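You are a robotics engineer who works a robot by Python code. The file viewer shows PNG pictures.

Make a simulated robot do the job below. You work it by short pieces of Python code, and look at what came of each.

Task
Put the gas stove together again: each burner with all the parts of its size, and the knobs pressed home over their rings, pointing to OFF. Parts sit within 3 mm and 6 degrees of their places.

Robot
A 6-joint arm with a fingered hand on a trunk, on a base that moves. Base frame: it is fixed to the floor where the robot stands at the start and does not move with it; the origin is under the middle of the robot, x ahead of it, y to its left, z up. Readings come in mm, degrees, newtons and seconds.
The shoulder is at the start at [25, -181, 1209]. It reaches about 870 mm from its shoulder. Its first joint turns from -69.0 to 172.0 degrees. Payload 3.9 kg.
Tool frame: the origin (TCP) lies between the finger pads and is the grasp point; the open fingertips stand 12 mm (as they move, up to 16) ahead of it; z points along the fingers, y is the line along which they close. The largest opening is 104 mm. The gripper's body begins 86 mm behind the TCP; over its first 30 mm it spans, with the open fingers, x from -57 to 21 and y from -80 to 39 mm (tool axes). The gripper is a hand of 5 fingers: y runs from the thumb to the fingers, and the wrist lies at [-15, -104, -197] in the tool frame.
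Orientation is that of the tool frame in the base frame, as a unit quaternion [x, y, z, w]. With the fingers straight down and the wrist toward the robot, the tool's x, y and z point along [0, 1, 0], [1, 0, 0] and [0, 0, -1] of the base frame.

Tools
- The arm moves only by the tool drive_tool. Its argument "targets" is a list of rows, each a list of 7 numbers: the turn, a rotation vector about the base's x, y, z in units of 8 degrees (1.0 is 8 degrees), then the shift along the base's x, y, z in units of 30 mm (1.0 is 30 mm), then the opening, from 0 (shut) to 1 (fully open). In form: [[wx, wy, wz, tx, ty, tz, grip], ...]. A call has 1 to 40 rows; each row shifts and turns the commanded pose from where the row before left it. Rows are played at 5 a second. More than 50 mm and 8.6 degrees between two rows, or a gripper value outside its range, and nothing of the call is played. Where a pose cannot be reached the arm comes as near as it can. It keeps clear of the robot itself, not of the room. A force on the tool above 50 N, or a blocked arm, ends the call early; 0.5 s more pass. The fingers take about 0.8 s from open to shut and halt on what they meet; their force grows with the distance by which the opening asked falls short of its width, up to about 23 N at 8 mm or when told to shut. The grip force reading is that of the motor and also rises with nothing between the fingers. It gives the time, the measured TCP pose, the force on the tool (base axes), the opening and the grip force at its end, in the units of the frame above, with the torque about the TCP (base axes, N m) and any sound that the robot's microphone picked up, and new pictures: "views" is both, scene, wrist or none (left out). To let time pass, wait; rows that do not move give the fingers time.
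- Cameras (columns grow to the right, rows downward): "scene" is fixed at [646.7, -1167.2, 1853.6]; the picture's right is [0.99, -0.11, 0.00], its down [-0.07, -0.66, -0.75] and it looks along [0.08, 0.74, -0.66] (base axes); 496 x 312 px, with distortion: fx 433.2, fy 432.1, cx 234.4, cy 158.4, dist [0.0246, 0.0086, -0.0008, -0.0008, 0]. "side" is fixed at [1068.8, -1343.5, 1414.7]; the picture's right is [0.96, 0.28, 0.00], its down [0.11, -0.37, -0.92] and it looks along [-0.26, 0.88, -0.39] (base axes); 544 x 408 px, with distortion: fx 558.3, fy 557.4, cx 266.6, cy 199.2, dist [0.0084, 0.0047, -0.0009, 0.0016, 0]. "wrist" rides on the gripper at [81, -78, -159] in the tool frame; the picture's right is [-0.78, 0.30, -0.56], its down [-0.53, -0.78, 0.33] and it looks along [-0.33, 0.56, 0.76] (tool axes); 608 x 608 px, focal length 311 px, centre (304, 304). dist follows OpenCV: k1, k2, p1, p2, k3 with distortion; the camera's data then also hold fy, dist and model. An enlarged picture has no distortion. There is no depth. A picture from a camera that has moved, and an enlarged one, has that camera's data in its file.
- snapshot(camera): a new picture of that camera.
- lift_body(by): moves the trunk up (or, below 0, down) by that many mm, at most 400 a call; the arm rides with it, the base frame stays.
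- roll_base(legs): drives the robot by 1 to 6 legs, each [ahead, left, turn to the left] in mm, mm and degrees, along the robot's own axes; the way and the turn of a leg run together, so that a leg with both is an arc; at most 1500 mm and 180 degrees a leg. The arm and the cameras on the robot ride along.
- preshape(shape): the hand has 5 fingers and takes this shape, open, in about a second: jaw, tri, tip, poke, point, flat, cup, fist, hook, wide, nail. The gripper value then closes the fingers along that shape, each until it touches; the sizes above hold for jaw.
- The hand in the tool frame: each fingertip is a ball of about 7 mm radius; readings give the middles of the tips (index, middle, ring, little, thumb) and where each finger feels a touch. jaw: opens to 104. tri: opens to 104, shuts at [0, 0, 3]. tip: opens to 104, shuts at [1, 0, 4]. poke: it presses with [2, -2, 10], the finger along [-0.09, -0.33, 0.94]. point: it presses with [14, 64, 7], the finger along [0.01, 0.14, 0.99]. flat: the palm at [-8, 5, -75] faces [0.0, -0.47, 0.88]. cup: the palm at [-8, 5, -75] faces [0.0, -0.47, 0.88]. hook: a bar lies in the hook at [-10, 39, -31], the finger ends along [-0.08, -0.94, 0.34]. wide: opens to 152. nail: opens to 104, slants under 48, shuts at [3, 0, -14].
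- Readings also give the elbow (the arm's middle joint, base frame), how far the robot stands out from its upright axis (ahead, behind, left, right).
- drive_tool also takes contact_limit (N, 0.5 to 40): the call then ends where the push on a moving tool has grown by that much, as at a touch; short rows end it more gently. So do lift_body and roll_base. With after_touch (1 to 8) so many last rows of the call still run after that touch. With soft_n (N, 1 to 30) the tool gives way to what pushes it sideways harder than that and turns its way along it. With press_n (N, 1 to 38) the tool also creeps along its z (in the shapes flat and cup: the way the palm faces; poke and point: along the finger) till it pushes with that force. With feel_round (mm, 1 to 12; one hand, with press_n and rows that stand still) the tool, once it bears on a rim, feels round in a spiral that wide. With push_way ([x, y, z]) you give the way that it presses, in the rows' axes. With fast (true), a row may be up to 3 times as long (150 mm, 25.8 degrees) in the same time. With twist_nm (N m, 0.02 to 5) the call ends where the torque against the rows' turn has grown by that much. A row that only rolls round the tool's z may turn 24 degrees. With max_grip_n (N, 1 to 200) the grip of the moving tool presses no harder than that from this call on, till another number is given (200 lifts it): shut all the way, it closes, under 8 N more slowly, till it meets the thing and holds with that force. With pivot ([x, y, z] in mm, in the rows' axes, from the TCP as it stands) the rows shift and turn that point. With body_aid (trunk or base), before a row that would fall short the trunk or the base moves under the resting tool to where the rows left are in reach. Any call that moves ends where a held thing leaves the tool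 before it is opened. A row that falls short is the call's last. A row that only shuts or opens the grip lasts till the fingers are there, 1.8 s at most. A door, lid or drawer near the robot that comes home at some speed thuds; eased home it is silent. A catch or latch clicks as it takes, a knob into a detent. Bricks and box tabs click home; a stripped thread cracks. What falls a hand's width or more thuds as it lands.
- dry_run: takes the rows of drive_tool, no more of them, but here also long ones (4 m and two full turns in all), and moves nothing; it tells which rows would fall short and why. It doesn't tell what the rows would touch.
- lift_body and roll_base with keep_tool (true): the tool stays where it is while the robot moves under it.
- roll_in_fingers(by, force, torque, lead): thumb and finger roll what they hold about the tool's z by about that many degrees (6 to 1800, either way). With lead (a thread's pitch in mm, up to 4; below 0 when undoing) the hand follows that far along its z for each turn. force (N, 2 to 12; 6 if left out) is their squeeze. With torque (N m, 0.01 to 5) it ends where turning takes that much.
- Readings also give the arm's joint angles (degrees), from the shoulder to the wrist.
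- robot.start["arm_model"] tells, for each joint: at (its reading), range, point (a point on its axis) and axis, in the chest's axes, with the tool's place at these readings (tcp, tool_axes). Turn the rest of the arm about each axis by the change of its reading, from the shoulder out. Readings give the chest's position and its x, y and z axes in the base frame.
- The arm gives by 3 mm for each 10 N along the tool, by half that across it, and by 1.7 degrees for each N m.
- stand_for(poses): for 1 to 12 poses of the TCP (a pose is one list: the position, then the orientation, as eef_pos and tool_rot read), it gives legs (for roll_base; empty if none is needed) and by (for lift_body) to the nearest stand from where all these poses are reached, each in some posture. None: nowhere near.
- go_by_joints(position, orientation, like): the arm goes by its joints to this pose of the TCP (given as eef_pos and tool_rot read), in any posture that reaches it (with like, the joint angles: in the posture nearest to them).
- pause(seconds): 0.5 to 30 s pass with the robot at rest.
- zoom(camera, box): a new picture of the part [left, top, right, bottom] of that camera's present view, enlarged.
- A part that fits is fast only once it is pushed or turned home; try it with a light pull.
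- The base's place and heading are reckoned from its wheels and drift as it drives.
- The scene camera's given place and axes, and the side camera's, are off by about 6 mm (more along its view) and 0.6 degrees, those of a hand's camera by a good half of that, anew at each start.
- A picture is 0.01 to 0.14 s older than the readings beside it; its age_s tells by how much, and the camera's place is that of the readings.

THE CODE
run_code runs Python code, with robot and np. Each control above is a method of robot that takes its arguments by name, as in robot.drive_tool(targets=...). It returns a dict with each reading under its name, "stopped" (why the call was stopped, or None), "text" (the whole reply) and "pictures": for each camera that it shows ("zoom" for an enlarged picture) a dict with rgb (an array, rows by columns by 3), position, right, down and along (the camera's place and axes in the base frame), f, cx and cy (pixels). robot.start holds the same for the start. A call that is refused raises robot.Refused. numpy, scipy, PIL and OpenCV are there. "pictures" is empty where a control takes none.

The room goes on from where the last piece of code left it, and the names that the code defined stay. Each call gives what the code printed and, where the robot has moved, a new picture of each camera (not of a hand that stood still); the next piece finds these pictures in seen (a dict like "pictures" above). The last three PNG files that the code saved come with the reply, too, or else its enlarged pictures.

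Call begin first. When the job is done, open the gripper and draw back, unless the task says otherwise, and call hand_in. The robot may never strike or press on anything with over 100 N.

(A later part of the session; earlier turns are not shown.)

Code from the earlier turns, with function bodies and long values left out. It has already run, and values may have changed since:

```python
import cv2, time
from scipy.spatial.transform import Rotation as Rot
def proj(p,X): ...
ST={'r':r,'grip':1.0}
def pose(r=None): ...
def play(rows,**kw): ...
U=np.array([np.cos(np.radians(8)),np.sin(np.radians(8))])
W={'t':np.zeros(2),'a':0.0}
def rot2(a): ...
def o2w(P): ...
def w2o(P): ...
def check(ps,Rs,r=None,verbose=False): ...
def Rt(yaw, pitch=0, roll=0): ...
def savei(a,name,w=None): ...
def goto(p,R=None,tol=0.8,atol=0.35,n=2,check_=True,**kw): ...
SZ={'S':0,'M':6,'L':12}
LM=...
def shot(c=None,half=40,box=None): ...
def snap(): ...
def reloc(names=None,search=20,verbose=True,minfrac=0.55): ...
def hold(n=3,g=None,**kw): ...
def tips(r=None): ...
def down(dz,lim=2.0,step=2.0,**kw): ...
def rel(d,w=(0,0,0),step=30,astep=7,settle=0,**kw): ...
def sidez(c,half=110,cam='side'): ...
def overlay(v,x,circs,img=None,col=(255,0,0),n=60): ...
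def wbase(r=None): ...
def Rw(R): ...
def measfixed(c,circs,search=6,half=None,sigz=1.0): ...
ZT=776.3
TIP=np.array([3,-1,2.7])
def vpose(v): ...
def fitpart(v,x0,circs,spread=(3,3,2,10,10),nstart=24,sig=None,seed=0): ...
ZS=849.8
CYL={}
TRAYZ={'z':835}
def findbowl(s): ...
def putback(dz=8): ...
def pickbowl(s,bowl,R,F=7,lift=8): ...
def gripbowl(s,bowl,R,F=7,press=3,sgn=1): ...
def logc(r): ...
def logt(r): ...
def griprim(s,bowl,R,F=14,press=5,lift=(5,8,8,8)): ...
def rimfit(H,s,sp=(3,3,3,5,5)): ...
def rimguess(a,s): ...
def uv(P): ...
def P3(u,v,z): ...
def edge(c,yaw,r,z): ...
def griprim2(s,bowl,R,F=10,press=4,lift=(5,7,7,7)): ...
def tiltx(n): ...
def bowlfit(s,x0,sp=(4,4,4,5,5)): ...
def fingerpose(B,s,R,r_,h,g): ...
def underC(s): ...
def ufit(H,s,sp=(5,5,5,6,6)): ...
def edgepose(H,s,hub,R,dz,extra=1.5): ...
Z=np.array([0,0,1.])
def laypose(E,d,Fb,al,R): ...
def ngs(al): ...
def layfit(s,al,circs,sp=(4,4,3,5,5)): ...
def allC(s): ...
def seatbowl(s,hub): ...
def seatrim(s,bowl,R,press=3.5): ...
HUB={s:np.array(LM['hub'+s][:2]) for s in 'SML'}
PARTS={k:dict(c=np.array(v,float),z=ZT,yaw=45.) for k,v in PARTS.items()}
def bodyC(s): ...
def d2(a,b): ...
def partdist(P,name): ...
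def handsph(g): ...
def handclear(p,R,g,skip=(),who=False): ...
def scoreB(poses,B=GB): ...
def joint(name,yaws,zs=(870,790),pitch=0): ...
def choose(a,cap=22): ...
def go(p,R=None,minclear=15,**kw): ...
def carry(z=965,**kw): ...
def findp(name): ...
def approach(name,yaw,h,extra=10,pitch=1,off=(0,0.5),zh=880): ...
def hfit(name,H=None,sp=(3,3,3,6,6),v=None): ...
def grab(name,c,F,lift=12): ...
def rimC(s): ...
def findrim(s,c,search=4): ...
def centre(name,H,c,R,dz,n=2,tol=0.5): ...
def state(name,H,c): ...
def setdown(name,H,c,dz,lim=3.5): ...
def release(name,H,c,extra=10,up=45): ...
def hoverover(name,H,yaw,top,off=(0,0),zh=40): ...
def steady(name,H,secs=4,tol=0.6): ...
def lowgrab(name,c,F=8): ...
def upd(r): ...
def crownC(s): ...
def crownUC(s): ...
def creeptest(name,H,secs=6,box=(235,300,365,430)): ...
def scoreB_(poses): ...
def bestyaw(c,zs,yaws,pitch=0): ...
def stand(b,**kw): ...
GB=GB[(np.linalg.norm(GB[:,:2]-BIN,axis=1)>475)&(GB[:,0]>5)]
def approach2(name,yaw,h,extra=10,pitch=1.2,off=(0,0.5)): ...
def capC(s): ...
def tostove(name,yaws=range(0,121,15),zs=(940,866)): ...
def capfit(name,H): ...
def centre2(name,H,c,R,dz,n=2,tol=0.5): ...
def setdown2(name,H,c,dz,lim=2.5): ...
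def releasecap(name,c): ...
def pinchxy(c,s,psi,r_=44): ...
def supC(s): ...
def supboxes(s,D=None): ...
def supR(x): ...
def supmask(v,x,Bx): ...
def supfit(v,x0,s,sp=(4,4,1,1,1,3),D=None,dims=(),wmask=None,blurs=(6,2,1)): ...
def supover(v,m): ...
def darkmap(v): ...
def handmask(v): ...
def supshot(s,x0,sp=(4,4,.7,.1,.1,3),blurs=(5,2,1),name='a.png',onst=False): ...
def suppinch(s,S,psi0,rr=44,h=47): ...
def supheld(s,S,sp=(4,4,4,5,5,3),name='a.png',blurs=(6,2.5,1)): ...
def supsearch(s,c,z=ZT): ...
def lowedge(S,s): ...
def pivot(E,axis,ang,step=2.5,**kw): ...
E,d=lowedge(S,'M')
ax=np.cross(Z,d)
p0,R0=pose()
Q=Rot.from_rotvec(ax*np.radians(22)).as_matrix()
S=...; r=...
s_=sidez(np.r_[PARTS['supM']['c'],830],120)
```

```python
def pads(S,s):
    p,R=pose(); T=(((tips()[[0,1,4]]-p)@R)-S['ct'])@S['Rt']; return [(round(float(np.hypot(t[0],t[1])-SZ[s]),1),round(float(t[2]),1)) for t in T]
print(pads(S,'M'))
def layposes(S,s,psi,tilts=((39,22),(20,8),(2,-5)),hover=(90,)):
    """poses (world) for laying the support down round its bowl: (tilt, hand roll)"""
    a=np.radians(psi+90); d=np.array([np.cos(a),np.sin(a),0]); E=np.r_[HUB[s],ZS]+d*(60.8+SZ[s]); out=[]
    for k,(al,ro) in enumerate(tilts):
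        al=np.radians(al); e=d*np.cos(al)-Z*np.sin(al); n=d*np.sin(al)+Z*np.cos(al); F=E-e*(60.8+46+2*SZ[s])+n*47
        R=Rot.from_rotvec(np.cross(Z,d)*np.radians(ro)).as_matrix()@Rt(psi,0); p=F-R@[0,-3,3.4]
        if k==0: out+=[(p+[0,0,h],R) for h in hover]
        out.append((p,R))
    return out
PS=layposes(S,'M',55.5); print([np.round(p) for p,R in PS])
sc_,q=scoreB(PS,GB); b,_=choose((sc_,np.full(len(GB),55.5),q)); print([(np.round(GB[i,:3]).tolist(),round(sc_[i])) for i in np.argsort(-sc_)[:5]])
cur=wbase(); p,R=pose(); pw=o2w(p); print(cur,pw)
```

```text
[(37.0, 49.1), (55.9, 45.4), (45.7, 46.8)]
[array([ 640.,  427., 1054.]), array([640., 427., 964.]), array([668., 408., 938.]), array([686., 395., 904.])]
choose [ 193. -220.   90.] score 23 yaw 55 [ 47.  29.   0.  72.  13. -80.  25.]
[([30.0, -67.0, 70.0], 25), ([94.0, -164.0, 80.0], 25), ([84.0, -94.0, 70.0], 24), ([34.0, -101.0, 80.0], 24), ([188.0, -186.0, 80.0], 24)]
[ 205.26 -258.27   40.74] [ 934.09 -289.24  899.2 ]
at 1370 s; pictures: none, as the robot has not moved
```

```python
PARTS.pop('supM'); p,R=pose(); check([p+[0,0,150]],[R],verbose=True)
r=go(p+[0,0,150],R,step=15); logt(r)
r=stand((193,-220,90),held=(55,125),minclear=10); logt(r)
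p,R=PS[0]; check([w2o(p)],[Rw(R)],verbose=True); r=go(w2o(p),Rw(R),step=18,astep=4); logt(r)
r=upd(robot.pause(seconds=0.6)); S=supheld('M',S); print(pads(S,'M'))
```

```text
[ 932. -371. 1049.] err 0.0 margin 18 clear 82 [ 45.  46.   0. 100.  34. -97. -13.]
z 1048.6 F [-1.0, 0.4, -1.9] gap 0.0 gf 11.9 [[9.1, 3.8, 4.0], [-9.9, 5.2, 1.5], [-1.0, -9.7, 3.4]] touch [[9.4, -0.9, 3.7], [-9.8, -0.2, 2.4], [-1.1, -5.0, 3.0]] None
stand [ 185.5 -211.3   89.5] u 154 sweep 29 29 None gap 0.0 gf 11.6
z 1048.1 F [0.0, 0.1, -1.3] gap 0.0 gf 11.6 [[9.1, 3.8, 4.0], [-9.9, 5.2, 1.5], [-1.0, -9.7, 3.4]] touch [[9.5, -0.8, 3.1], [-10.3, -0.5, 2.2], [-0.9, -5.7, 3.0]] None
[ 696.  367. 1054.] err 0.0 margin 14 clear 84 [ 74.  12.   0.  51. -27. -91.   9.]
z 1054.0 F [-0.8, -0.9, -1.8] gap 0.0 gf 11.9 [[7.8, 4.4, 4.7], [-9.9, 5.2, 1.5], [-1.0, -9.7, 3.4]] touch [[9.6, -0.6, 3.6], [-10.3, 0.0, 1.7], [-1.5, -4.7, 3.5]] None
t 1378.5 sup [687.84 363.34 982.16 -28.56 -31.98  53.64] fr 0.96 tilt 42.9 low 936.7 in tool [30.73 -6.79 63.85]
[(37.7, 47.4), (55.2, 44.0), (45.4, 45.0)]
at 1379 s; pictures: scene, wrist, side, a.png
```

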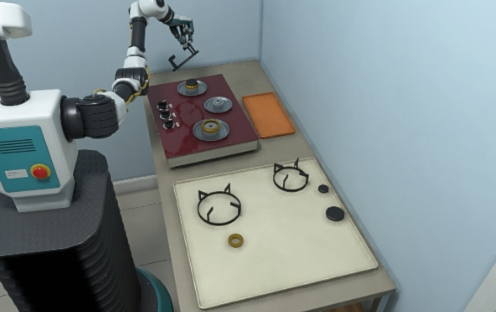

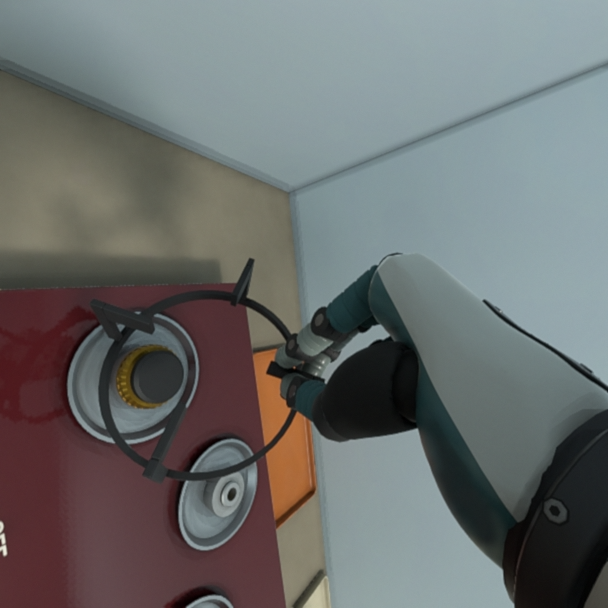

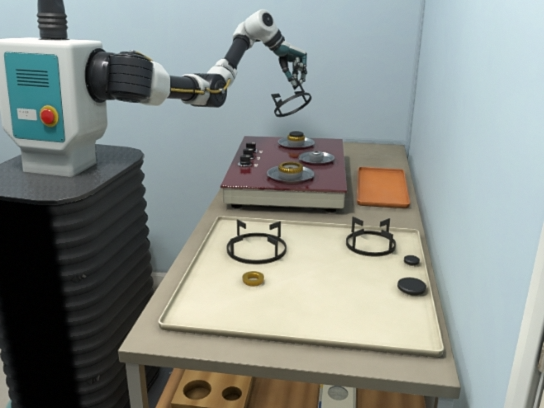

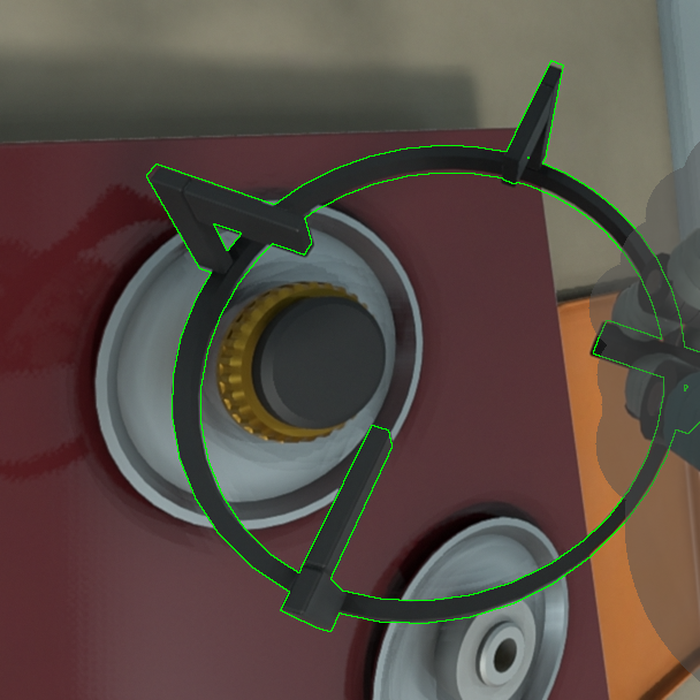

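```python
def rel2bowl(s,S,c,search=3):
    v=S['v']; x,fr=fitpart(v,np.r_[c[:2],ZS,0,0],rimC(s),spread=(search,search,1.5,.05,.05),sig=(8,8,1,.05,.05),nstart=12)
    y=S['x']; n=supR(y)[:,2]; d=n*[1,1,0]; tl=np.degrees(np.arccos(n[2])); d/=np.linalg.norm(d); e=np.cross(np.cross(n,d),n); e/=np.linalg.norm(e); ro=60.8+SZ[s]
    E=y[:3]+e*ro; off=E-d*ro-x[:3]; sd_=np.cross(Z,d)
    print('   bowl',x[:3],'fr %.2f'%fr,'| tilt %.1f d %.0f along %.1f side %.1f low %.1f yaw(world) %.1f'%(tl,np.degrees(np.arctan2(d[1],d[0]))+W['a'],off@d,off@sd_,off[2],y[5]+W['a']),pads(S,s))
    if 'img' not in S: savei(overlay(v,x,rimC(s),supover(v,supmask(v,y,supboxes(s)))),'a.png',700)
    return x[:3],off,d,tl,E
snap(); x,fr,v=findrim('M',w2o(np.r_[HUB['M'],ZS]),search=18); W['t']=HUB['M']-rot2(W['a'])@x[:2]
c,off,d,tl,E=rel2bowl('M',S,x[:3])
r=rel(-off*[1,1,0],step=10); r=rel((0,0,-off[2]+22),step=12); r=hold(2); S=supheld('M',S); c,off,d,tl,E=rel2bowl('M',S,c)
r=rel(-off*[1,1,0],step=10); r=rel((0,0,-off[2]+4),step=5,contact_limit=3); logt(r); r=hold(2); S=supheld('M',S); c,off,d,tl,E=rel2bowl('M',S,c)
s_=sidez(np.r_[HUB['M'],890],120); savei(s_['rgb'],'c.png',700)
```

```text
bowl [701.31 357.08 850.68] fr 0.79 | tilt 42.9 d 143 along -3.6 side 4.3 low 86.0 yaw(world) 58.2 [(37.7, 47.4), (55.2, 44.0), (45.4, 45.0)]
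t 1381.7 sup [687.12 369.87 919.16 -30.36 -31.7   51.54] fr 0.97 tilt 43.9 low 872.8 in tool [30.54 -6.11 63.73]
   bowl [701.32 357.67 851.16] fr 0.70 | tilt 43.9 d 141 along 0.0 side 1.0 low 21.7 yaw(world) 56.1 [(37.8, 46.9), (54.1, 42.4), (45.3, 44.8)]
z 972.5 F [-0.3, 0.2, -1.9] gap 0.0 gf 11.8 [[8.7, 2.6, 3.4], [-9.1, 5.2, 2.8], [-0.6, -10.2, 3.7]] touch [[7.6, -1.2, 3.5], [-9.2, -0.2, 3.4], [-0.6, -5.0, 2.8]] None
t 1383.9 sup [685.82 367.64 901.11 -28.74 -32.24  55.36] fr 0.96 tilt 43.2 low 855.4 in tool [30.39 -8.41 63.73]
   bowl [701.02 356.55 850.18] fr 0.80 | tilt 43.2 d 143 along 0.6 side 1.8 low 5.2 yaw(world) 59.9 [(37.2, 48.7), (54.2, 42.9), (44.7, 44.7)]
at 1384 s; pictures: scene, wrist, side, a.png, c.png
```

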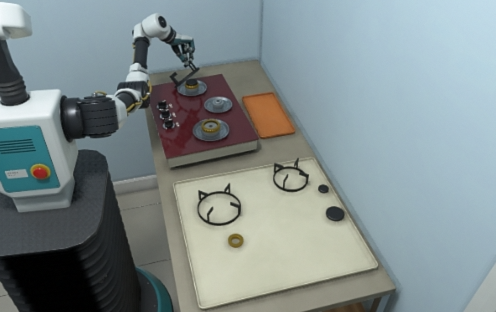

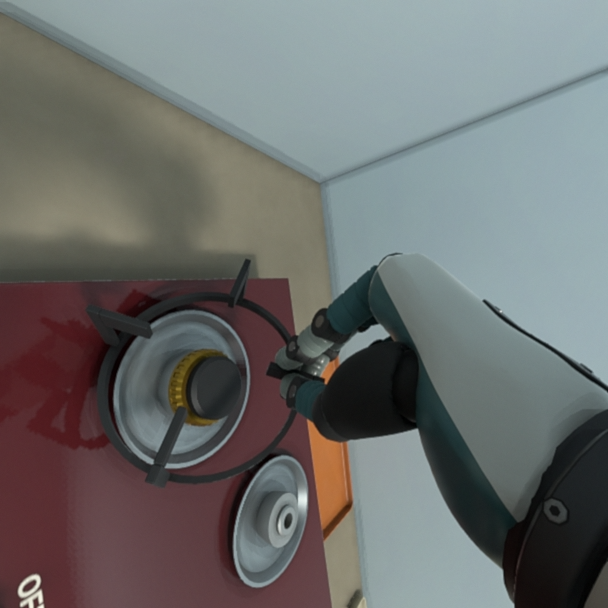

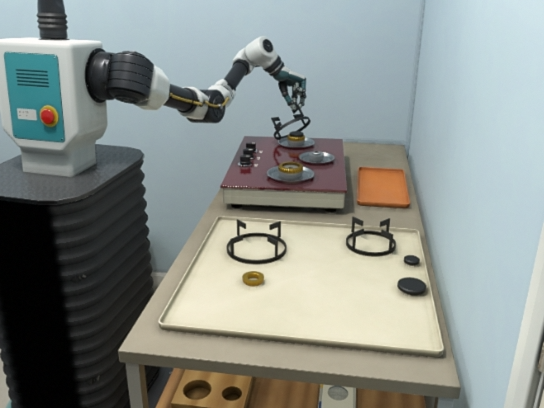

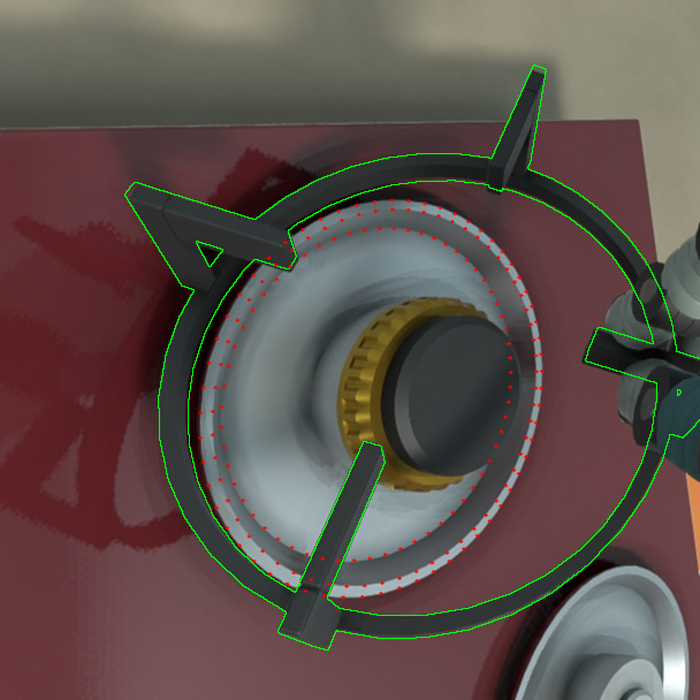

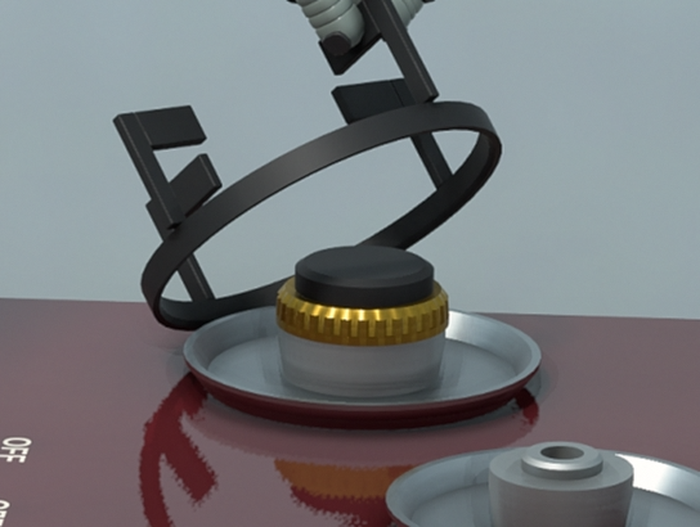

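```python
def layto(S,s,E,d,tl,al,droll,shift=np.zeros(3),**kw):
    """turn the support about its low edge from tl to al; the hand turns by droll only, about the pinch"""
    p0,R0=pose(); pv,Rv=vpose(S['v']); E=E+p0-pv; ax=np.cross(Z,d); Ft_=np.array([-0.3,-3,3.3]); F0=p0+R0@Ft_; n=max(2,int(np.ceil(abs(tl-al)/1.6))); rows=[]; pp=p0
    for k in range(1,n+1):
        f=k/n; F=E+Rot.from_rotvec(ax*np.radians((al-tl)*f)).apply(F0-E)+shift*min(1,2*f); p=F-Rot.from_rotvec(ax*np.radians(droll*f)).as_matrix()@R0@Ft_
        rows.append(list(ax*droll/n/8)+list((p-pp)/30)+[ST['grip']]); pp=p
    r=play(rows+[[0]*6+[ST['grip']]],**kw); logt(r)
    p1,R1=pose(); Qs=Rot.from_rotvec(ax*np.radians(al-tl)).as_matrix(); cw=p0+R0@S['ct']; Rs=Qs@R0@S['Rt']; cw=p1+R1@Ft_+Qs@(cw-F0)
    return dict(S,ct=(cw-p1)@R1,Rt=R1.T@Rs,nt=R1.T@Rs[:,2])
r=rel(-off*[0.7,0.7,1]+[0,0,0],step=3); logt(r); S=supheld('M',S); c,off,d,tl,E=rel2bowl('M',S,c)
S=layto(S,'M',E,d,tl,26,-9,shift=-off*[0.7,0.7,0],contact_limit=4); S=supheld('M',S); c,off,d,tl,E=rel2bowl('M',S,c)
S=layto(S,'M',E,d,tl,15,-7,shift=-off*[0.7,0.7,0],contact_limit=4); S=supheld('M',S); c,off,d,tl,E=rel2bowl('M',S,c)
s_=sidez(np.r_[HUB['M'],880],100); savei(s_['rgb'],'c.png',700)
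```

```text
z 968.9 F [0.4, 0.9, -1.3] gap 0.0 gf 12.0 [[8.7, 2.6, 3.4], [-9.8, 4.8, 2.9], [-0.6, -10.2, 3.7]] touch [[8.4, -0.9, 3.8], [-10.2, -0.2, 3.1], [-0.6, -5.0, 2.8]] None
t 1384.7 sup [687.77 369.61 896.38 -28.3  -32.12  55.15] fr 0.97 tilt 42.8 low 851.0 in tool [30.73 -8.35 63.36]
   bowl [701.75 357.49 850.33] fr 0.79 | tilt 42.8 d 143 along 0.7 side 0.1 low 0.7 yaw(world) 59.7 [(37.0, 48.5), (54.6, 42.4), (44.6, 44.5)]
z 948.6 F [0.3, -0.2, 0.0] gap 0.0 gf 11.8 [[8.7, 2.6, 3.4], [-9.8, 4.8, 2.9], [-0.6, -10.2, 3.7]] touch [[9.1, -1.4, 4.4], [-9.6, 0.3, 3.0], [-1.5, -4.9, 2.8]] None
t 1387.7 sup [695.83 361.52 880.8  -17.54 -20.72  55.75] fr 0.97 tilt 27.1 low 850.3 in tool [37.87 -8.21 59.02]
   bowl [700.29 357.15 850.25] fr 0.81 | tilt 27.1 d 144 along -1.1 side -0.4 low 0.1 yaw(world) 60.3 [(37.1, 47.0), (55.2, 43.0), (44.9, 44.2)]
z 927.6 F [-0.4, -0.2, -1.0] gap 0.0 gf 12.2 [[8.7, 2.6, 3.4], [-9.8, 4.8, 2.9], [-0.6, -10.2, 3.7]] touch [[9.6, -1.1, 4.0], [-10.0, -0.3, 3.1], [-1.0, -5.1, 2.7]] None
t 1390.2 sup [698.55 359.63 866.82  -9.5   -9.79  55.66] fr 0.98 tilt 13.6 low 851.1 in tool [44.32 -8.66 54.64]
   bowl [701.84 357.42 850.55] fr 0.86 | tilt 13.6 d 140 along 2.0 side 0.7 low 0.5 yaw(world) 60.2 [(37.3, 46.3), (55.7, 44.4), (45.4, 44.5)]
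at 1390 s; pictures: scene, wrist, side, a.png, c.png
```

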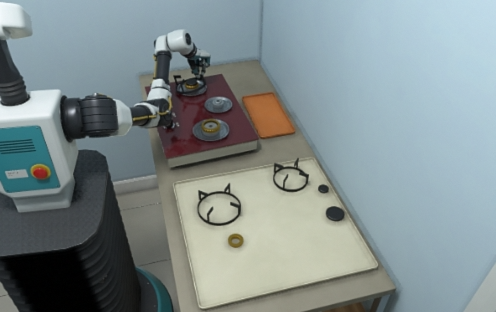

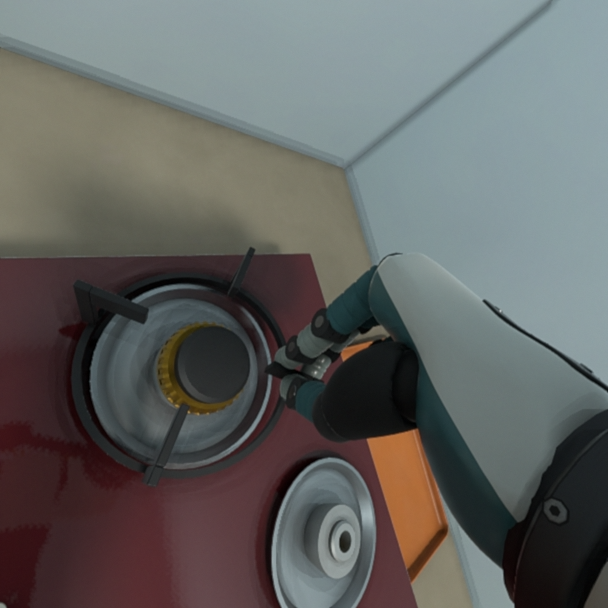

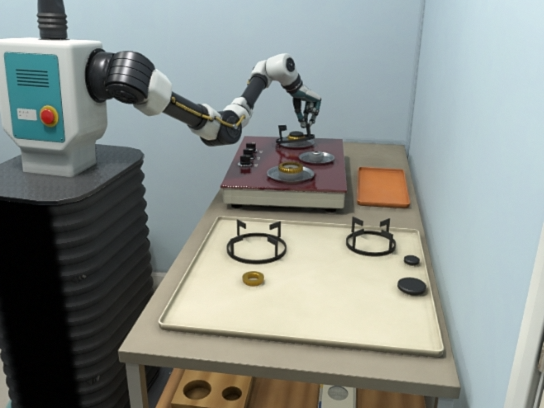

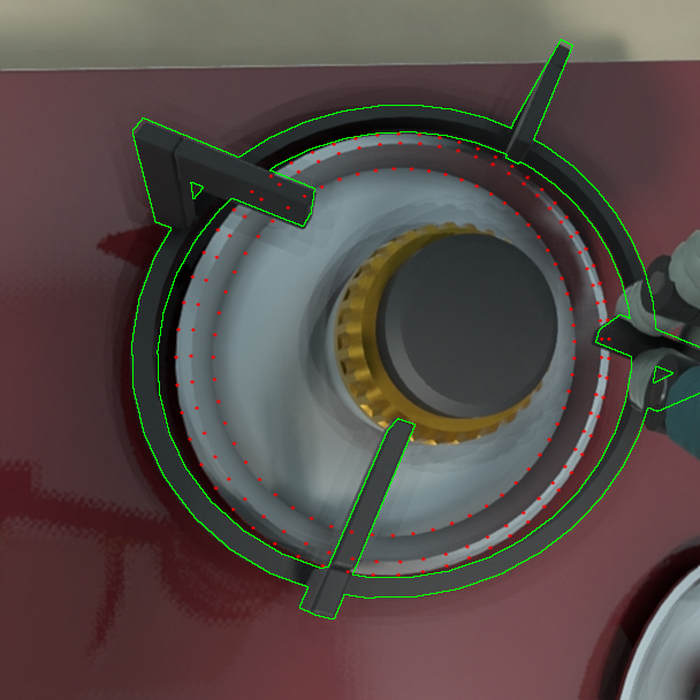

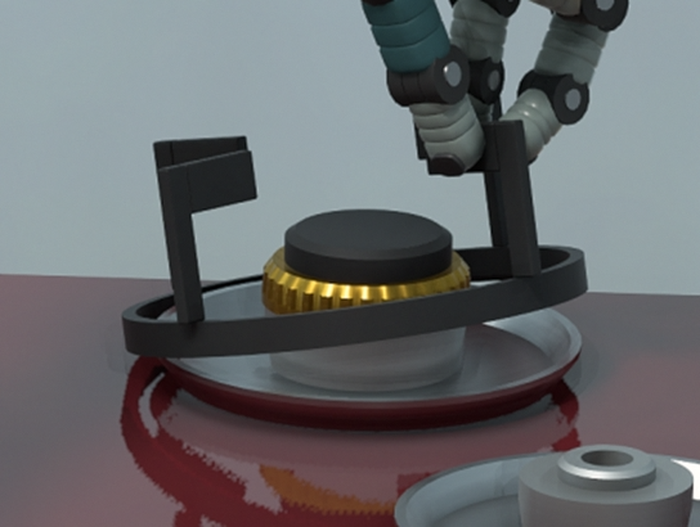

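```python
S=layto(S,'M',E,d,tl,7.5,-4,shift=-off*[1,1,0]-0.2*d,contact_limit=4); S=supheld('M',S); c,off,d2_,tl,E=rel2bowl('M',S,c)
assert off[2]<2.5
d=d2_; S=layto(S,'M',E,d,tl,1.0,-4,shift=-off*[0.7,0.7,0],contact_limit=3.5); S=supheld('M',S); c,off,d2_,tl,E=rel2bowl('M',S,c)
print(S['x'][:3]-c)
s_=sidez(np.r_[HUB['M'],880],100); savei(s_['rgb'],'c.png',700)
```

```text
z 918.0 F [0.5, -0.7, -0.2] gap 0.0 gf 11.9 [[8.7, 2.6, 3.4], [-8.5, 5.4, 3.2], [-0.6, -10.2, 3.7]] touch [[9.1, -1.8, 4.4], [-10.0, 0.4, 2.9], [-0.2, -5.2, 3.8]] None
t 1391.3 sup [701.43 358.05 863.05  -5.39  -5.76  55.51] fr 0.96 tilt 7.9 low 853.9 in tool [45.82 -8.8  52.06]
   bowl [702.02 357.86 850.85] fr 0.78 | tilt 7.9 d 141 along -0.1 side 0.3 low 3.0 yaw(world) 60.0 [(37.3, 44.7), (54.6, 43.2), (45.3, 43.1)]
Traceback (most recent call last):
  File "code200", line 3, in <module>
    assert off[2]<2.5
           ^^^^^^^^^^
AssertionError
at 1391 s; pictures: scene, wrist, side, a.png
```

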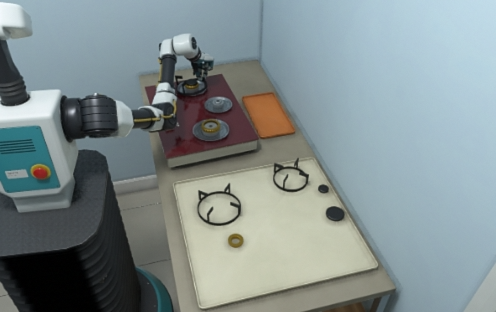

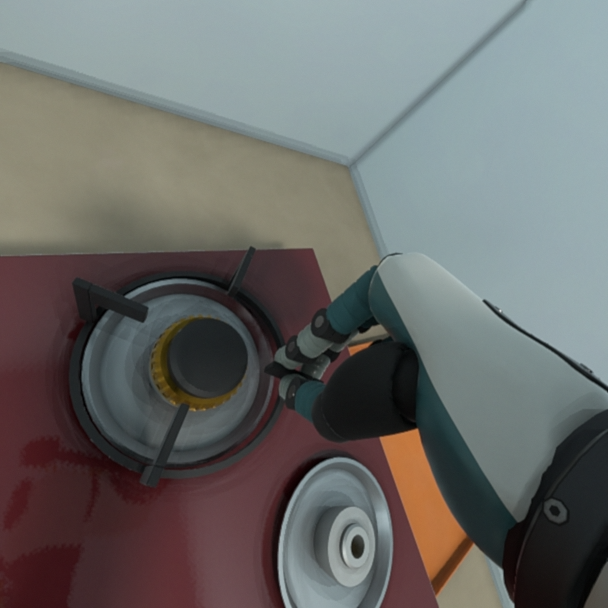

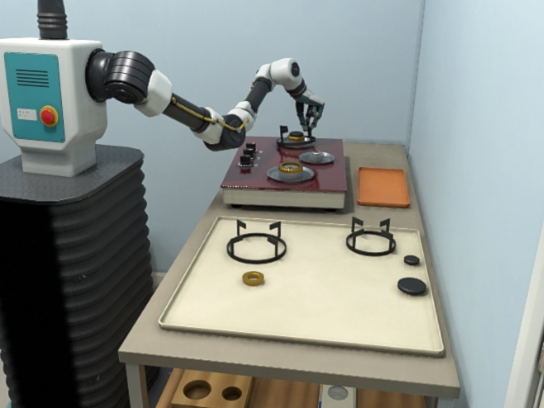

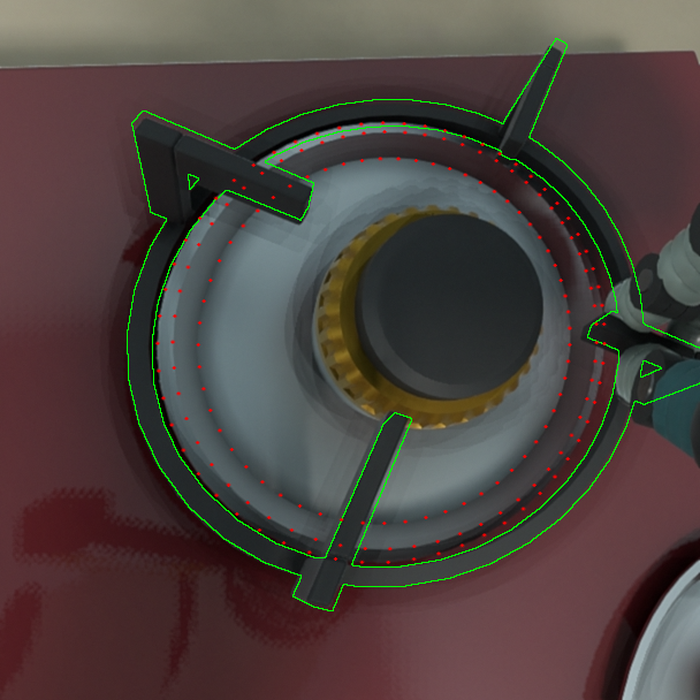

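```python
s_=sidez(np.r_[HUB['M'],880],100); savei(s_['rgb'],'b.png',700)
d=d2_; S=layto(S,'M',E-[0,0,2],d,tl,1.5,-4,shift=-off*[0.5,0.5,0],contact_limit=3.5); S=supheld('M',S); c,off,d2_,tl,E=rel2bowl('M',S,c)
print(S['x'][:3]-c)
s_=sidez(np.r_[HUB['M'],880],100); savei(s_['rgb'],'c.png',700)
```

```text
z 902.8 F [1.0, 0.8, -0.6] gap 0.0 gf 12.0 [[8.7, 2.6, 3.4], [-8.5, 5.4, 3.2], [-0.6, -10.2, 3.7]] touch [[9.0, -1.6, 4.1], [-9.8, -0.1, 3.6], [-0.8, -5.4, 3.7]] None
t 1392.6 sup [702.15 356.71 852.02  -0.56  -0.46  55.8 ] fr 0.92 tilt 0.7 low 851.2 in tool [48.48 -8.52 51.13]
   bowl [702.35 356.97 849.73] fr 0.85 | tilt 0.7 d 134 along -0.1 side 0.3 low 1.4 yaw(world) 60.3 [(37.1, 46.1), (54.5, 45.6), (45.3, 45.1)]
[-0.2  -0.26  2.28]
at 1393 s; pictures: scene, wrist, side, b.png, a.png, c.png
```

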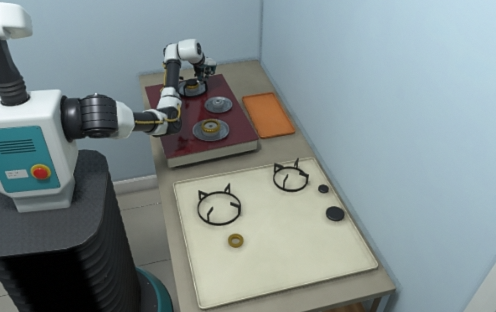

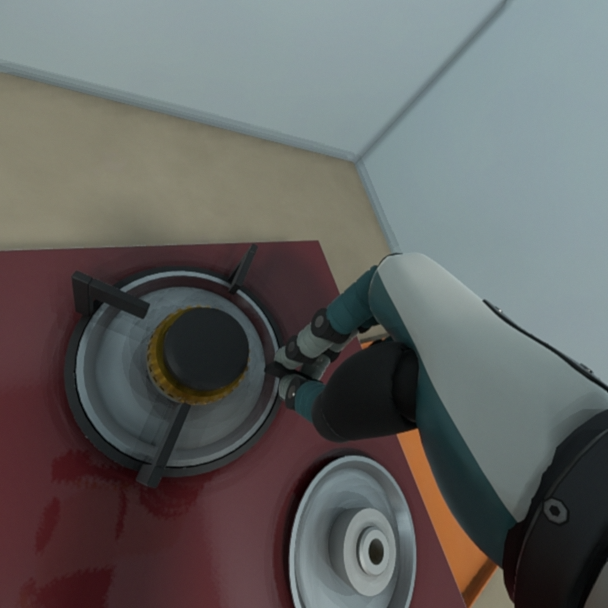

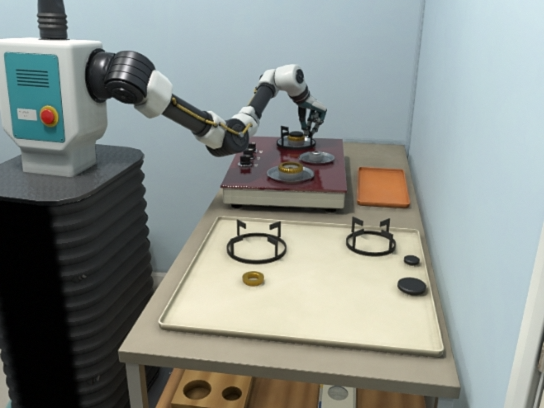

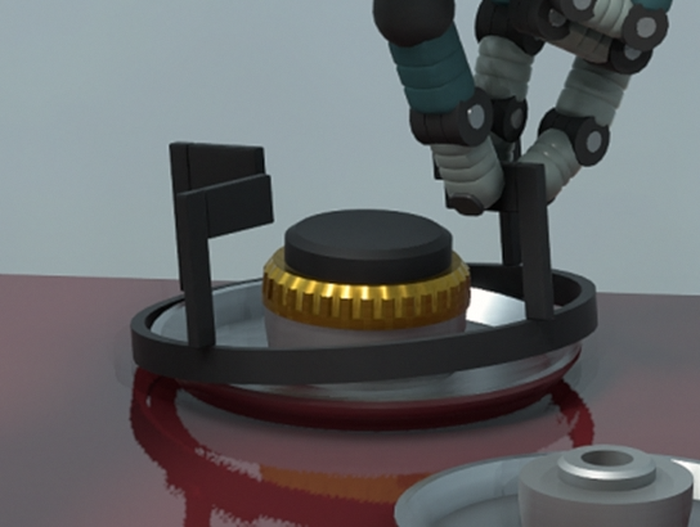

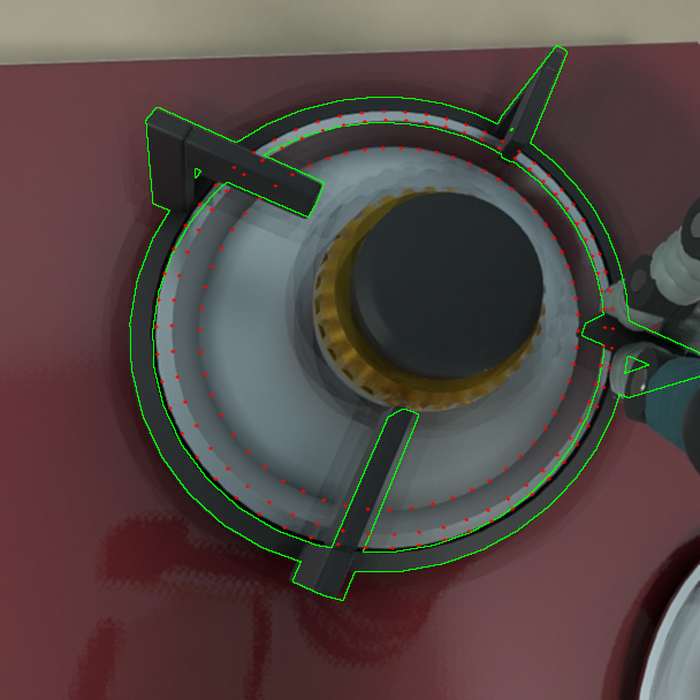

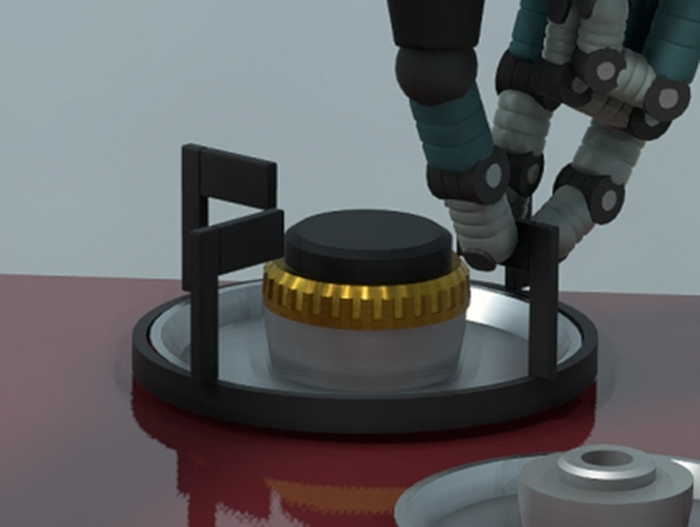

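```python
def finishsup(s,S,c):
    dy=((55.5-(S['x'][5]+W['a'])+45)%90)-45; print('turn',dy)
    if abs(dy)>2: r=pivot(np.r_[c[:2],900],Z,dy,step=1.2,contact_limit=4); logt(r)
    r=down(2.5,lim=1.5,step=1); logt(r); r=play([[0]*6+[0.2]]*4); logt(r); r=rel((0,0,45),step=9)
    S=supshot(s,np.r_[c[:2],ZS,0,0,S['x'][5]+(dy if abs(dy)>2 else 0)],sp=(2,2,2,2,2,4)); rel2bowl(s,S,c)
    PARTS['sup'+s]=dict(c=HUB[s].copy(),z=ZS,yaw=S['x'][5]+W['a']); CYL[s]=(HUB[s],66+SZ[s],905)
    s_=sidez(np.r_[HUB[s],880],100); savei(s_['rgb'],'c.png',800)
finishsup('M',S,c)
print(TIP)
```

```text
turn -4.835339790089222
z 904.5 F [1.0, -0.4, -0.1] gap 0.0 gf 12.5 [[8.8, 2.3, 4.0], [-8.5, 5.4, 3.2], [-0.6, -10.2, 3.7]] touch [[8.7, -1.9, 4.4], [-9.7, 0.6, 3.6], [0.7, -5.2, 3.0]] None
z 901.3 F [1.3, -0.7, 0.5] gap 0.0 gf 11.7 [[8.8, 2.3, 4.0], [-5.5, 3.9, 1.5], [-0.5, -11.0, 2.9]] touch [[7.4, -2.0, 4.0], [-6.2, -1.4, 2.3], [-0.1, -6.0, 2.3]] None
z 901.1 F [-0.2, -0.2, -0.5] gap 20.1 gf 0.1 [[9.3, 16.7, 4.2], [-9.3, 17.0, 4.5], [-0.3, -17.7, 3.4]] touch [] None
t 1398.3 sup [700.85 358.6  851.85   1.12   0.38  51.84] fr 0.88 tilt 1.2 low 850.5 in tool [48.32 -9.65 94.72]
   bowl [702.2  358.47 850.42] fr 0.85 | tilt 1.2 d -67 along -0.6 side -1.2 low 0.1 yaw(world) 56.4 [(42.2, 90.0), (58.8, 89.3), (45.2, 90.2)]
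[ 3.  -1.   2.7]
at 1398 s; pictures: scene, wrist, side, a.png, c.png
```

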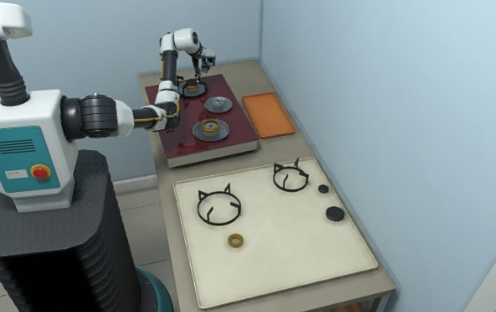

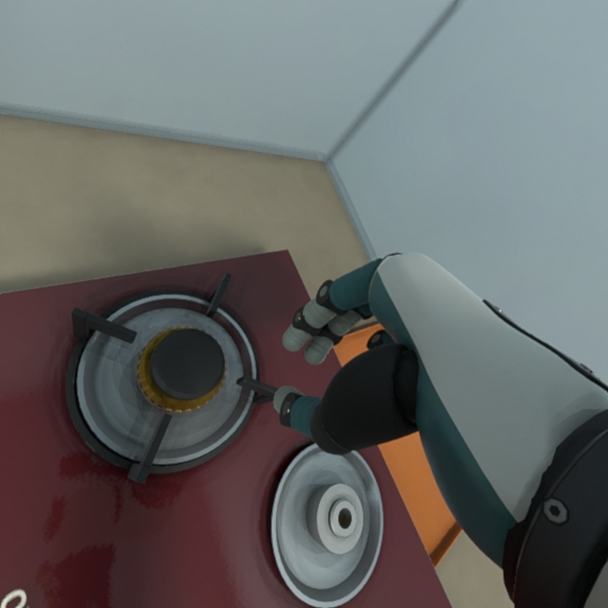

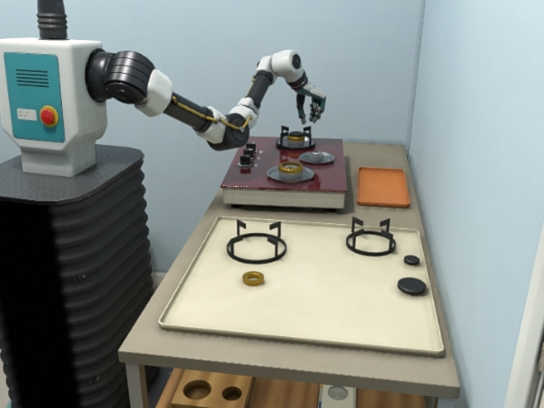

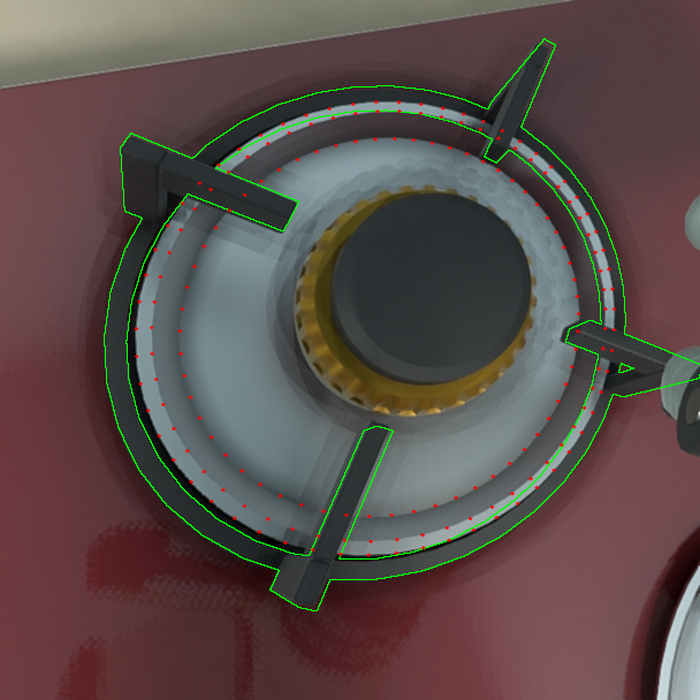

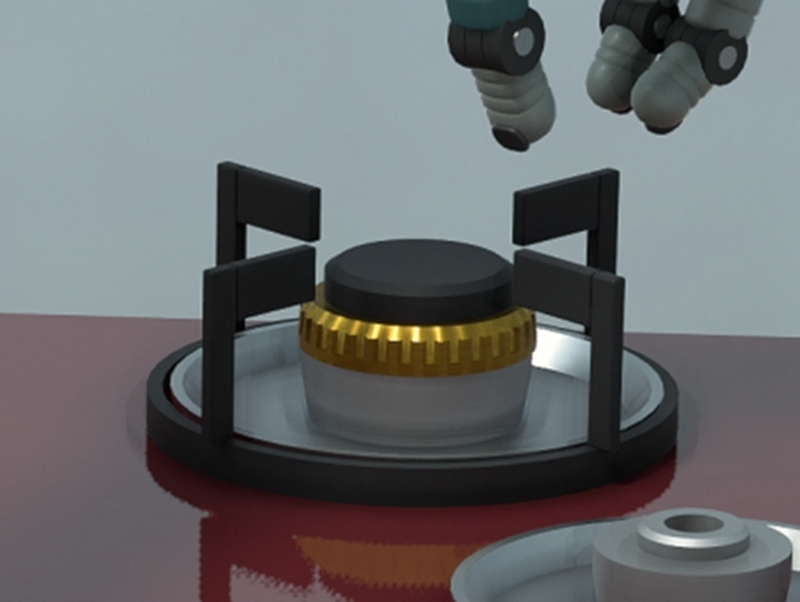

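```python
r=carry(z=975)
cL=np.r_[PARTS['capL']['c'],793]; cS=np.r_[PARTS['capS']['c'],793]; R=Rt(10,12)
PS=[(cL+[-30,0,90],R),(cL,R),(P3(880,-500,793),R),(cS,R),(P3(900,-390,793),R)]
sc_,q=scoreB(PS,GB); b,_=choose((sc_,np.full(len(GB),10),q)); print([(np.round(GB[i,:3]).tolist(),round(sc_[i])) for i in np.argsort(-sc_)[:5]])
r=stand(b,held=(60,15)); upd(robot.preshape(shape='poke')); ST['grip']=1
r=go(w2o(cL+[-60,0,140]),Rw(R)); r=goto(w2o(cL+[-35,0,60]),Rw(R),n=0)
LM['capL']=(*LM['capL'][:2],788.3,29.85); reloc(['capL','capS','crownSU'],search=25,minfrac=0.45); p,R_=pose(); print(np.round((tips()-p)@R_,1))
savei(ST['w']['rgb'],'n.png',4)
```

```text
choose [ 207. -324.   50.] score 6 yaw 10 [ 14.  35.   0.  89.   2. -61.  46.]
[([207.0, -324.0, 50.0], 6), ([188.0, -186.0, 40.0], 1), ([222.0, -428.0, 60.0], -1), ([183.0, -151.0, 40.0], -4), ([193.0, -220.0, 40.0], -4)]
stand [ 206.6 -334.7   50.6] u 158 sweep 55 51 None gap 20.1 gf 0.0
reloc ['capL', 'capS'] t [-15.08  -3.89] a 5.68 res [0.08 0.08]
[[  2.4   0.8   3.6]
 [ -9.5  -2.3 -47.2]
 [-25.2  -7.3 -54.7]
 [-37.8  -8.  -60.7]
 [  6.7  -2.8 -40.9]]
at 1409 s; pictures: scene, wrist, side
```

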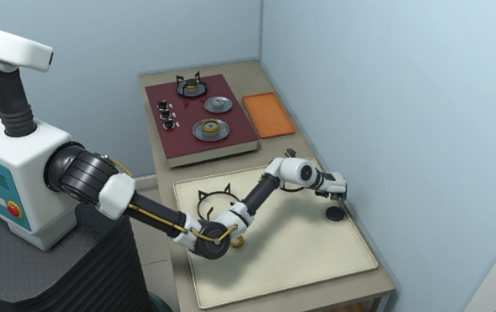

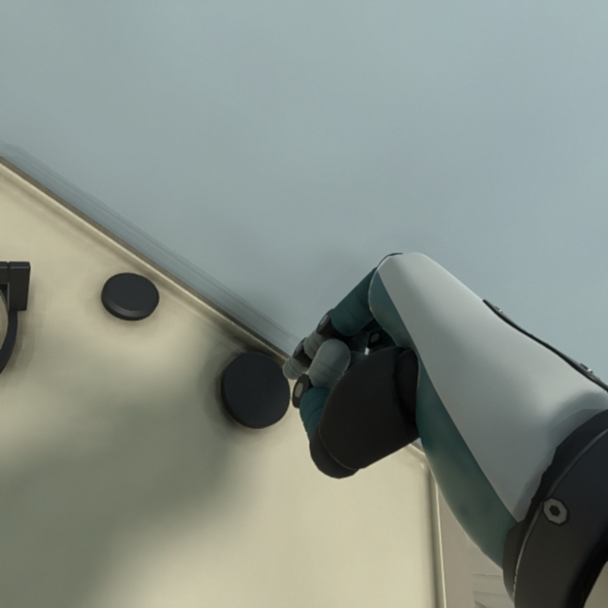

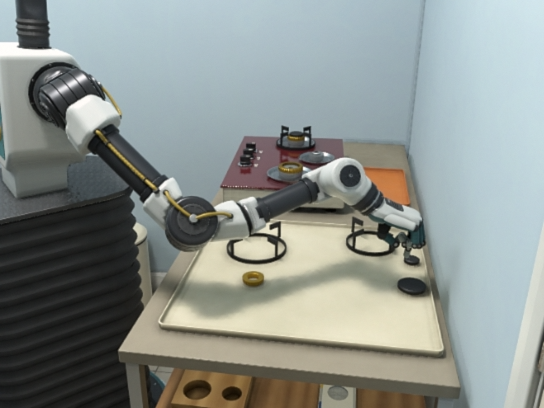

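```python
TRAYZ['z']=792; CYL['supL']=(PARTS['supL']['c'],78,832); CYL['supS']=(PARTS['supS']['c'],66,832)
R=Rw(Rt(10,10)); TP=np.array([2.4,0.8,3.6])
def tipat(c,z,R): return np.r_[c[:2],z]-R@TP
cL=w2o(np.r_[PARTS['capL']['c'],0]); cS=w2o(np.r_[PARTS['capS']['c'],0]); Uo=np.r_[rot2(-W['a'])@U,0]
ps=[tipat(cL-4*Uo,815,R),tipat(cL-4*Uo,797,R),tipat(w2o(P3(900,-520,0)),797,R),tipat(w2o(P3(900,-520,0)),850,R),tipat(cS-3*Uo,850,R),tipat(cS-3*Uo,797,R),tipat(w2o(P3(930,-400,0)),797,R)]
check(ps,[R]*len(ps),verbose=True);
```

```text
[1044. -386.  818.] err 0.0 margin 59 clear 97 [ 32.  39.   0.  66.  11. -56.  33.]
[1044. -386.  800.] err 0.0 margin 61 clear 88 [ 32.  38.   0.  63.  10. -53.  33.]
[ 934. -483.  800.] err 8.0 margin 30 clear 83 [-36.  84.   0.  97.  12. -37. 101.]
[ 934. -483.  853.] err 95.8 margin 38 clear 123 [-23.  79.   0. 106.  30. -48.  78.]
[1050. -271.  853.] err 38.5 margin 0 clear 96 [-66. 143.   0.  66.  45. -15. 132.]
[1050. -271.  800.] err 138.6 margin 0 clear 86 [-66. 143.   0.  61.  33. -13. 147.]
[ 960. -362.  800.] err 70.0 margin 0 clear 90 [-61. 124.   0.  89.  10. -31. 149.]
at 1409 s; pictures: none, as the robot has not moved
```

```python
R=Rt(10,10); cLw=np.r_[PARTS['capL']['c'],800]; cSw=np.r_[PARTS['capS']['c'],800]
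PS=[(cLw+[-30,0,60],R),(cLw,R),(P3(900,-500,800),R),(cSw+[0,0,50],R),(cSw,R),(P3(930,-400,800),R)]
sc_,q=scoreB(PS,GB); b,_=choose((sc_,np.full(len(GB),10),q)); print([(np.round(GB[i,:3]).tolist(),round(sc_[i])) for i in np.argsort(-sc_)[:5]])
```

```text
choose [ 207. -324.   50.] score 5 yaw 10 [ 20.  37.   0.  82.   7. -60.  41.]
[([207.0, -324.0, 50.0], 5), ([202.0, -290.0, 50.0], 3), ([188.0, -186.0, 40.0], -3), ([222.0, -428.0, 60.0], -3), ([183.0, -151.0, 40.0], -11)]
at 1409 s; pictures: none, as the robot has not moved
```

```python
for nm,PS in (('L',[(cLw+[-30,0,60],R),(cLw,R),(P3(910,-480,800),R)]),('S',[(cSw+[-30,0,60],R),(cSw,R),(P3(940,-385,800),R)]),('L2',[(cLw+[-30,0,60],R),(cLw,R),(P3(900,-440,800),R)])):
    sc_,q=scoreB(PS,GB); print(nm,[(np.round(GB[i,:3]).tolist(),round(sc_[i]),np.round(q[i]).tolist()) for i in np.argsort(-sc_)[:4]])
print(wbase())
```

```text
L [([227.0, -463.0, 60.0], 23, [6.0, 47.0, 0.0, 91.0, 8.0, -63.0, 60.0]), ([207.0, -324.0, 50.0], 22, [1.0, 53.0, 0.0, 90.0, 18.0, -53.0, 53.0]), ([212.0, -359.0, 50.0], 22, [8.0, 46.0, 0.0, 89.0, 13.0, -58.0, 48.0]), ([222.0, -428.0, 60.0], 21, [-4.0, 56.0, 0.0, 93.0, 13.0, -59.0, 68.0])]
S [([207.0, -324.0, 60.0], 20, [2.0, 55.0, 0.0, 86.0, 15.0, -56.0, 61.0]), ([193.0, -220.0, 50.0], 17, [9.0, 51.0, 0.0, 81.0, 20.0, -51.0, 45.0]), ([188.0, -186.0, 50.0], 17, [3.0, 57.0, 0.0, 81.0, 25.0, -46.0, 48.0]), ([212.0, -359.0, 60.0], 17, [10.0, 47.0, 0.0, 84.0, 10.0, -60.0, 55.0])]
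L2 [([222.0, -428.0, 60.0], 25, [5.0, 46.0, 0.0, 93.0, 7.0, -65.0, 61.0]), ([227.0, -463.0, 60.0], 23, [12.0, 39.0, 0.0, 90.0, 2.0, -68.0, 55.0]), ([207.0, -324.0, 50.0], 22, [7.0, 46.0, 0.0, 92.0, 12.0, -59.0, 50.0]), ([212.0, -359.0, 50.0], 22, [13.0, 39.0, 0.0, 90.0, 7.0, -63.0, 46.0])]
[ 226.16 -343.76   51.88]
at 1409 s; pictures: none, as the robot has not moved
```

```python
def slidecap(name,target,F=5.5,yaw=10,pitch=10):
    s=name[-1]; R=Rw(Rt(yaw,pitch)); c=w2o(np.r_[PARTS[name]['c'],ZT]); t=w2o(np.r_[target[:2],ZT]); dd=(t-c)/np.linalg.norm(t-c)
    out=check([tipat(c-12*Uo,840,R),tipat(c,797,R),tipat(t,797,R)],[R]*3,verbose=True); assert all(o[0]<1 and o[1]>5 and o[2]>20 for o in out)
    goto(tipat(c-12*Uo,840,R),R,n=0,contact_limit=4,step=20); x,fr,v=findp(name)(c); c=np.r_[x[:2],ZT]; print('cap',o2w(c),fr)
    r=goto(tipat(c+dd*2,ZT+14+12,R),R,n=1,contact_limit=3,step=10); assert not r['stopped']
    r=down(9,lim=2.5,step=1.2); r=hold(3,press_n=F); logt(r); assert abs(tips()[0,2]-ZT-21)<5
    n=int(np.linalg.norm(t-c)/7); r=play([[0,0,0,*((t-c)/n/30),ST['grip']]]*n,press_n=F,push_way=[0,0,-1]); logt(r)
    r=rel((0,0,45),step=12); snap(); x,fr,v=measfixed(t,capC(s),search=14); PARTS[name]['c']=o2w(x[:3])[:2]; LM[name]=(*PARTS[name]['c'],788.3,17.85+SZ[s]); print(uv(x[:3]),fr); savei(overlay(v,x,capC(s)),'a.png',400)
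slidecap('capL',P3(895,-440,0))
```

```text
[1036. -387.  843.] err 0.0 margin 54 clear 105 [ 30.  41.   0.  72.  13. -61.  34.]
[1048. -386.  800.] err 0.0 margin 59 clear 90 [ 33.  38.   0.  61.  10. -52.  32.]
[ 926. -404.  800.] err 0.0 margin 45 clear 70 [  0.  49.   0.  99.  10. -62.  58.]
cap [1066.97 -280.65  776.3 ] 0.4361111111111111
z 798.4 F [0.3, 0.5, 5.6] gap 0.0 gf 0.0 [[2.4, 0.8, 3.6], [-9.5, -2.3, -47.2], [6.7, -2.8, -40.9]] touch [[4.9, 3.2, 11.4]] None
z 782.3 F [1.1, 0.4, 6.2] gap 0.0 gf 0.1 [[1.8, -0.5, 3.3], [-9.5, -2.3, -47.2], [6.7, -2.8, -40.9]] touch [[5.7, 2.2, 9.6]] None
[[ 895.   -436.93  776.3 ]] 0.025
at 1422 s; pictures: scene, wrist, side, a.png
```

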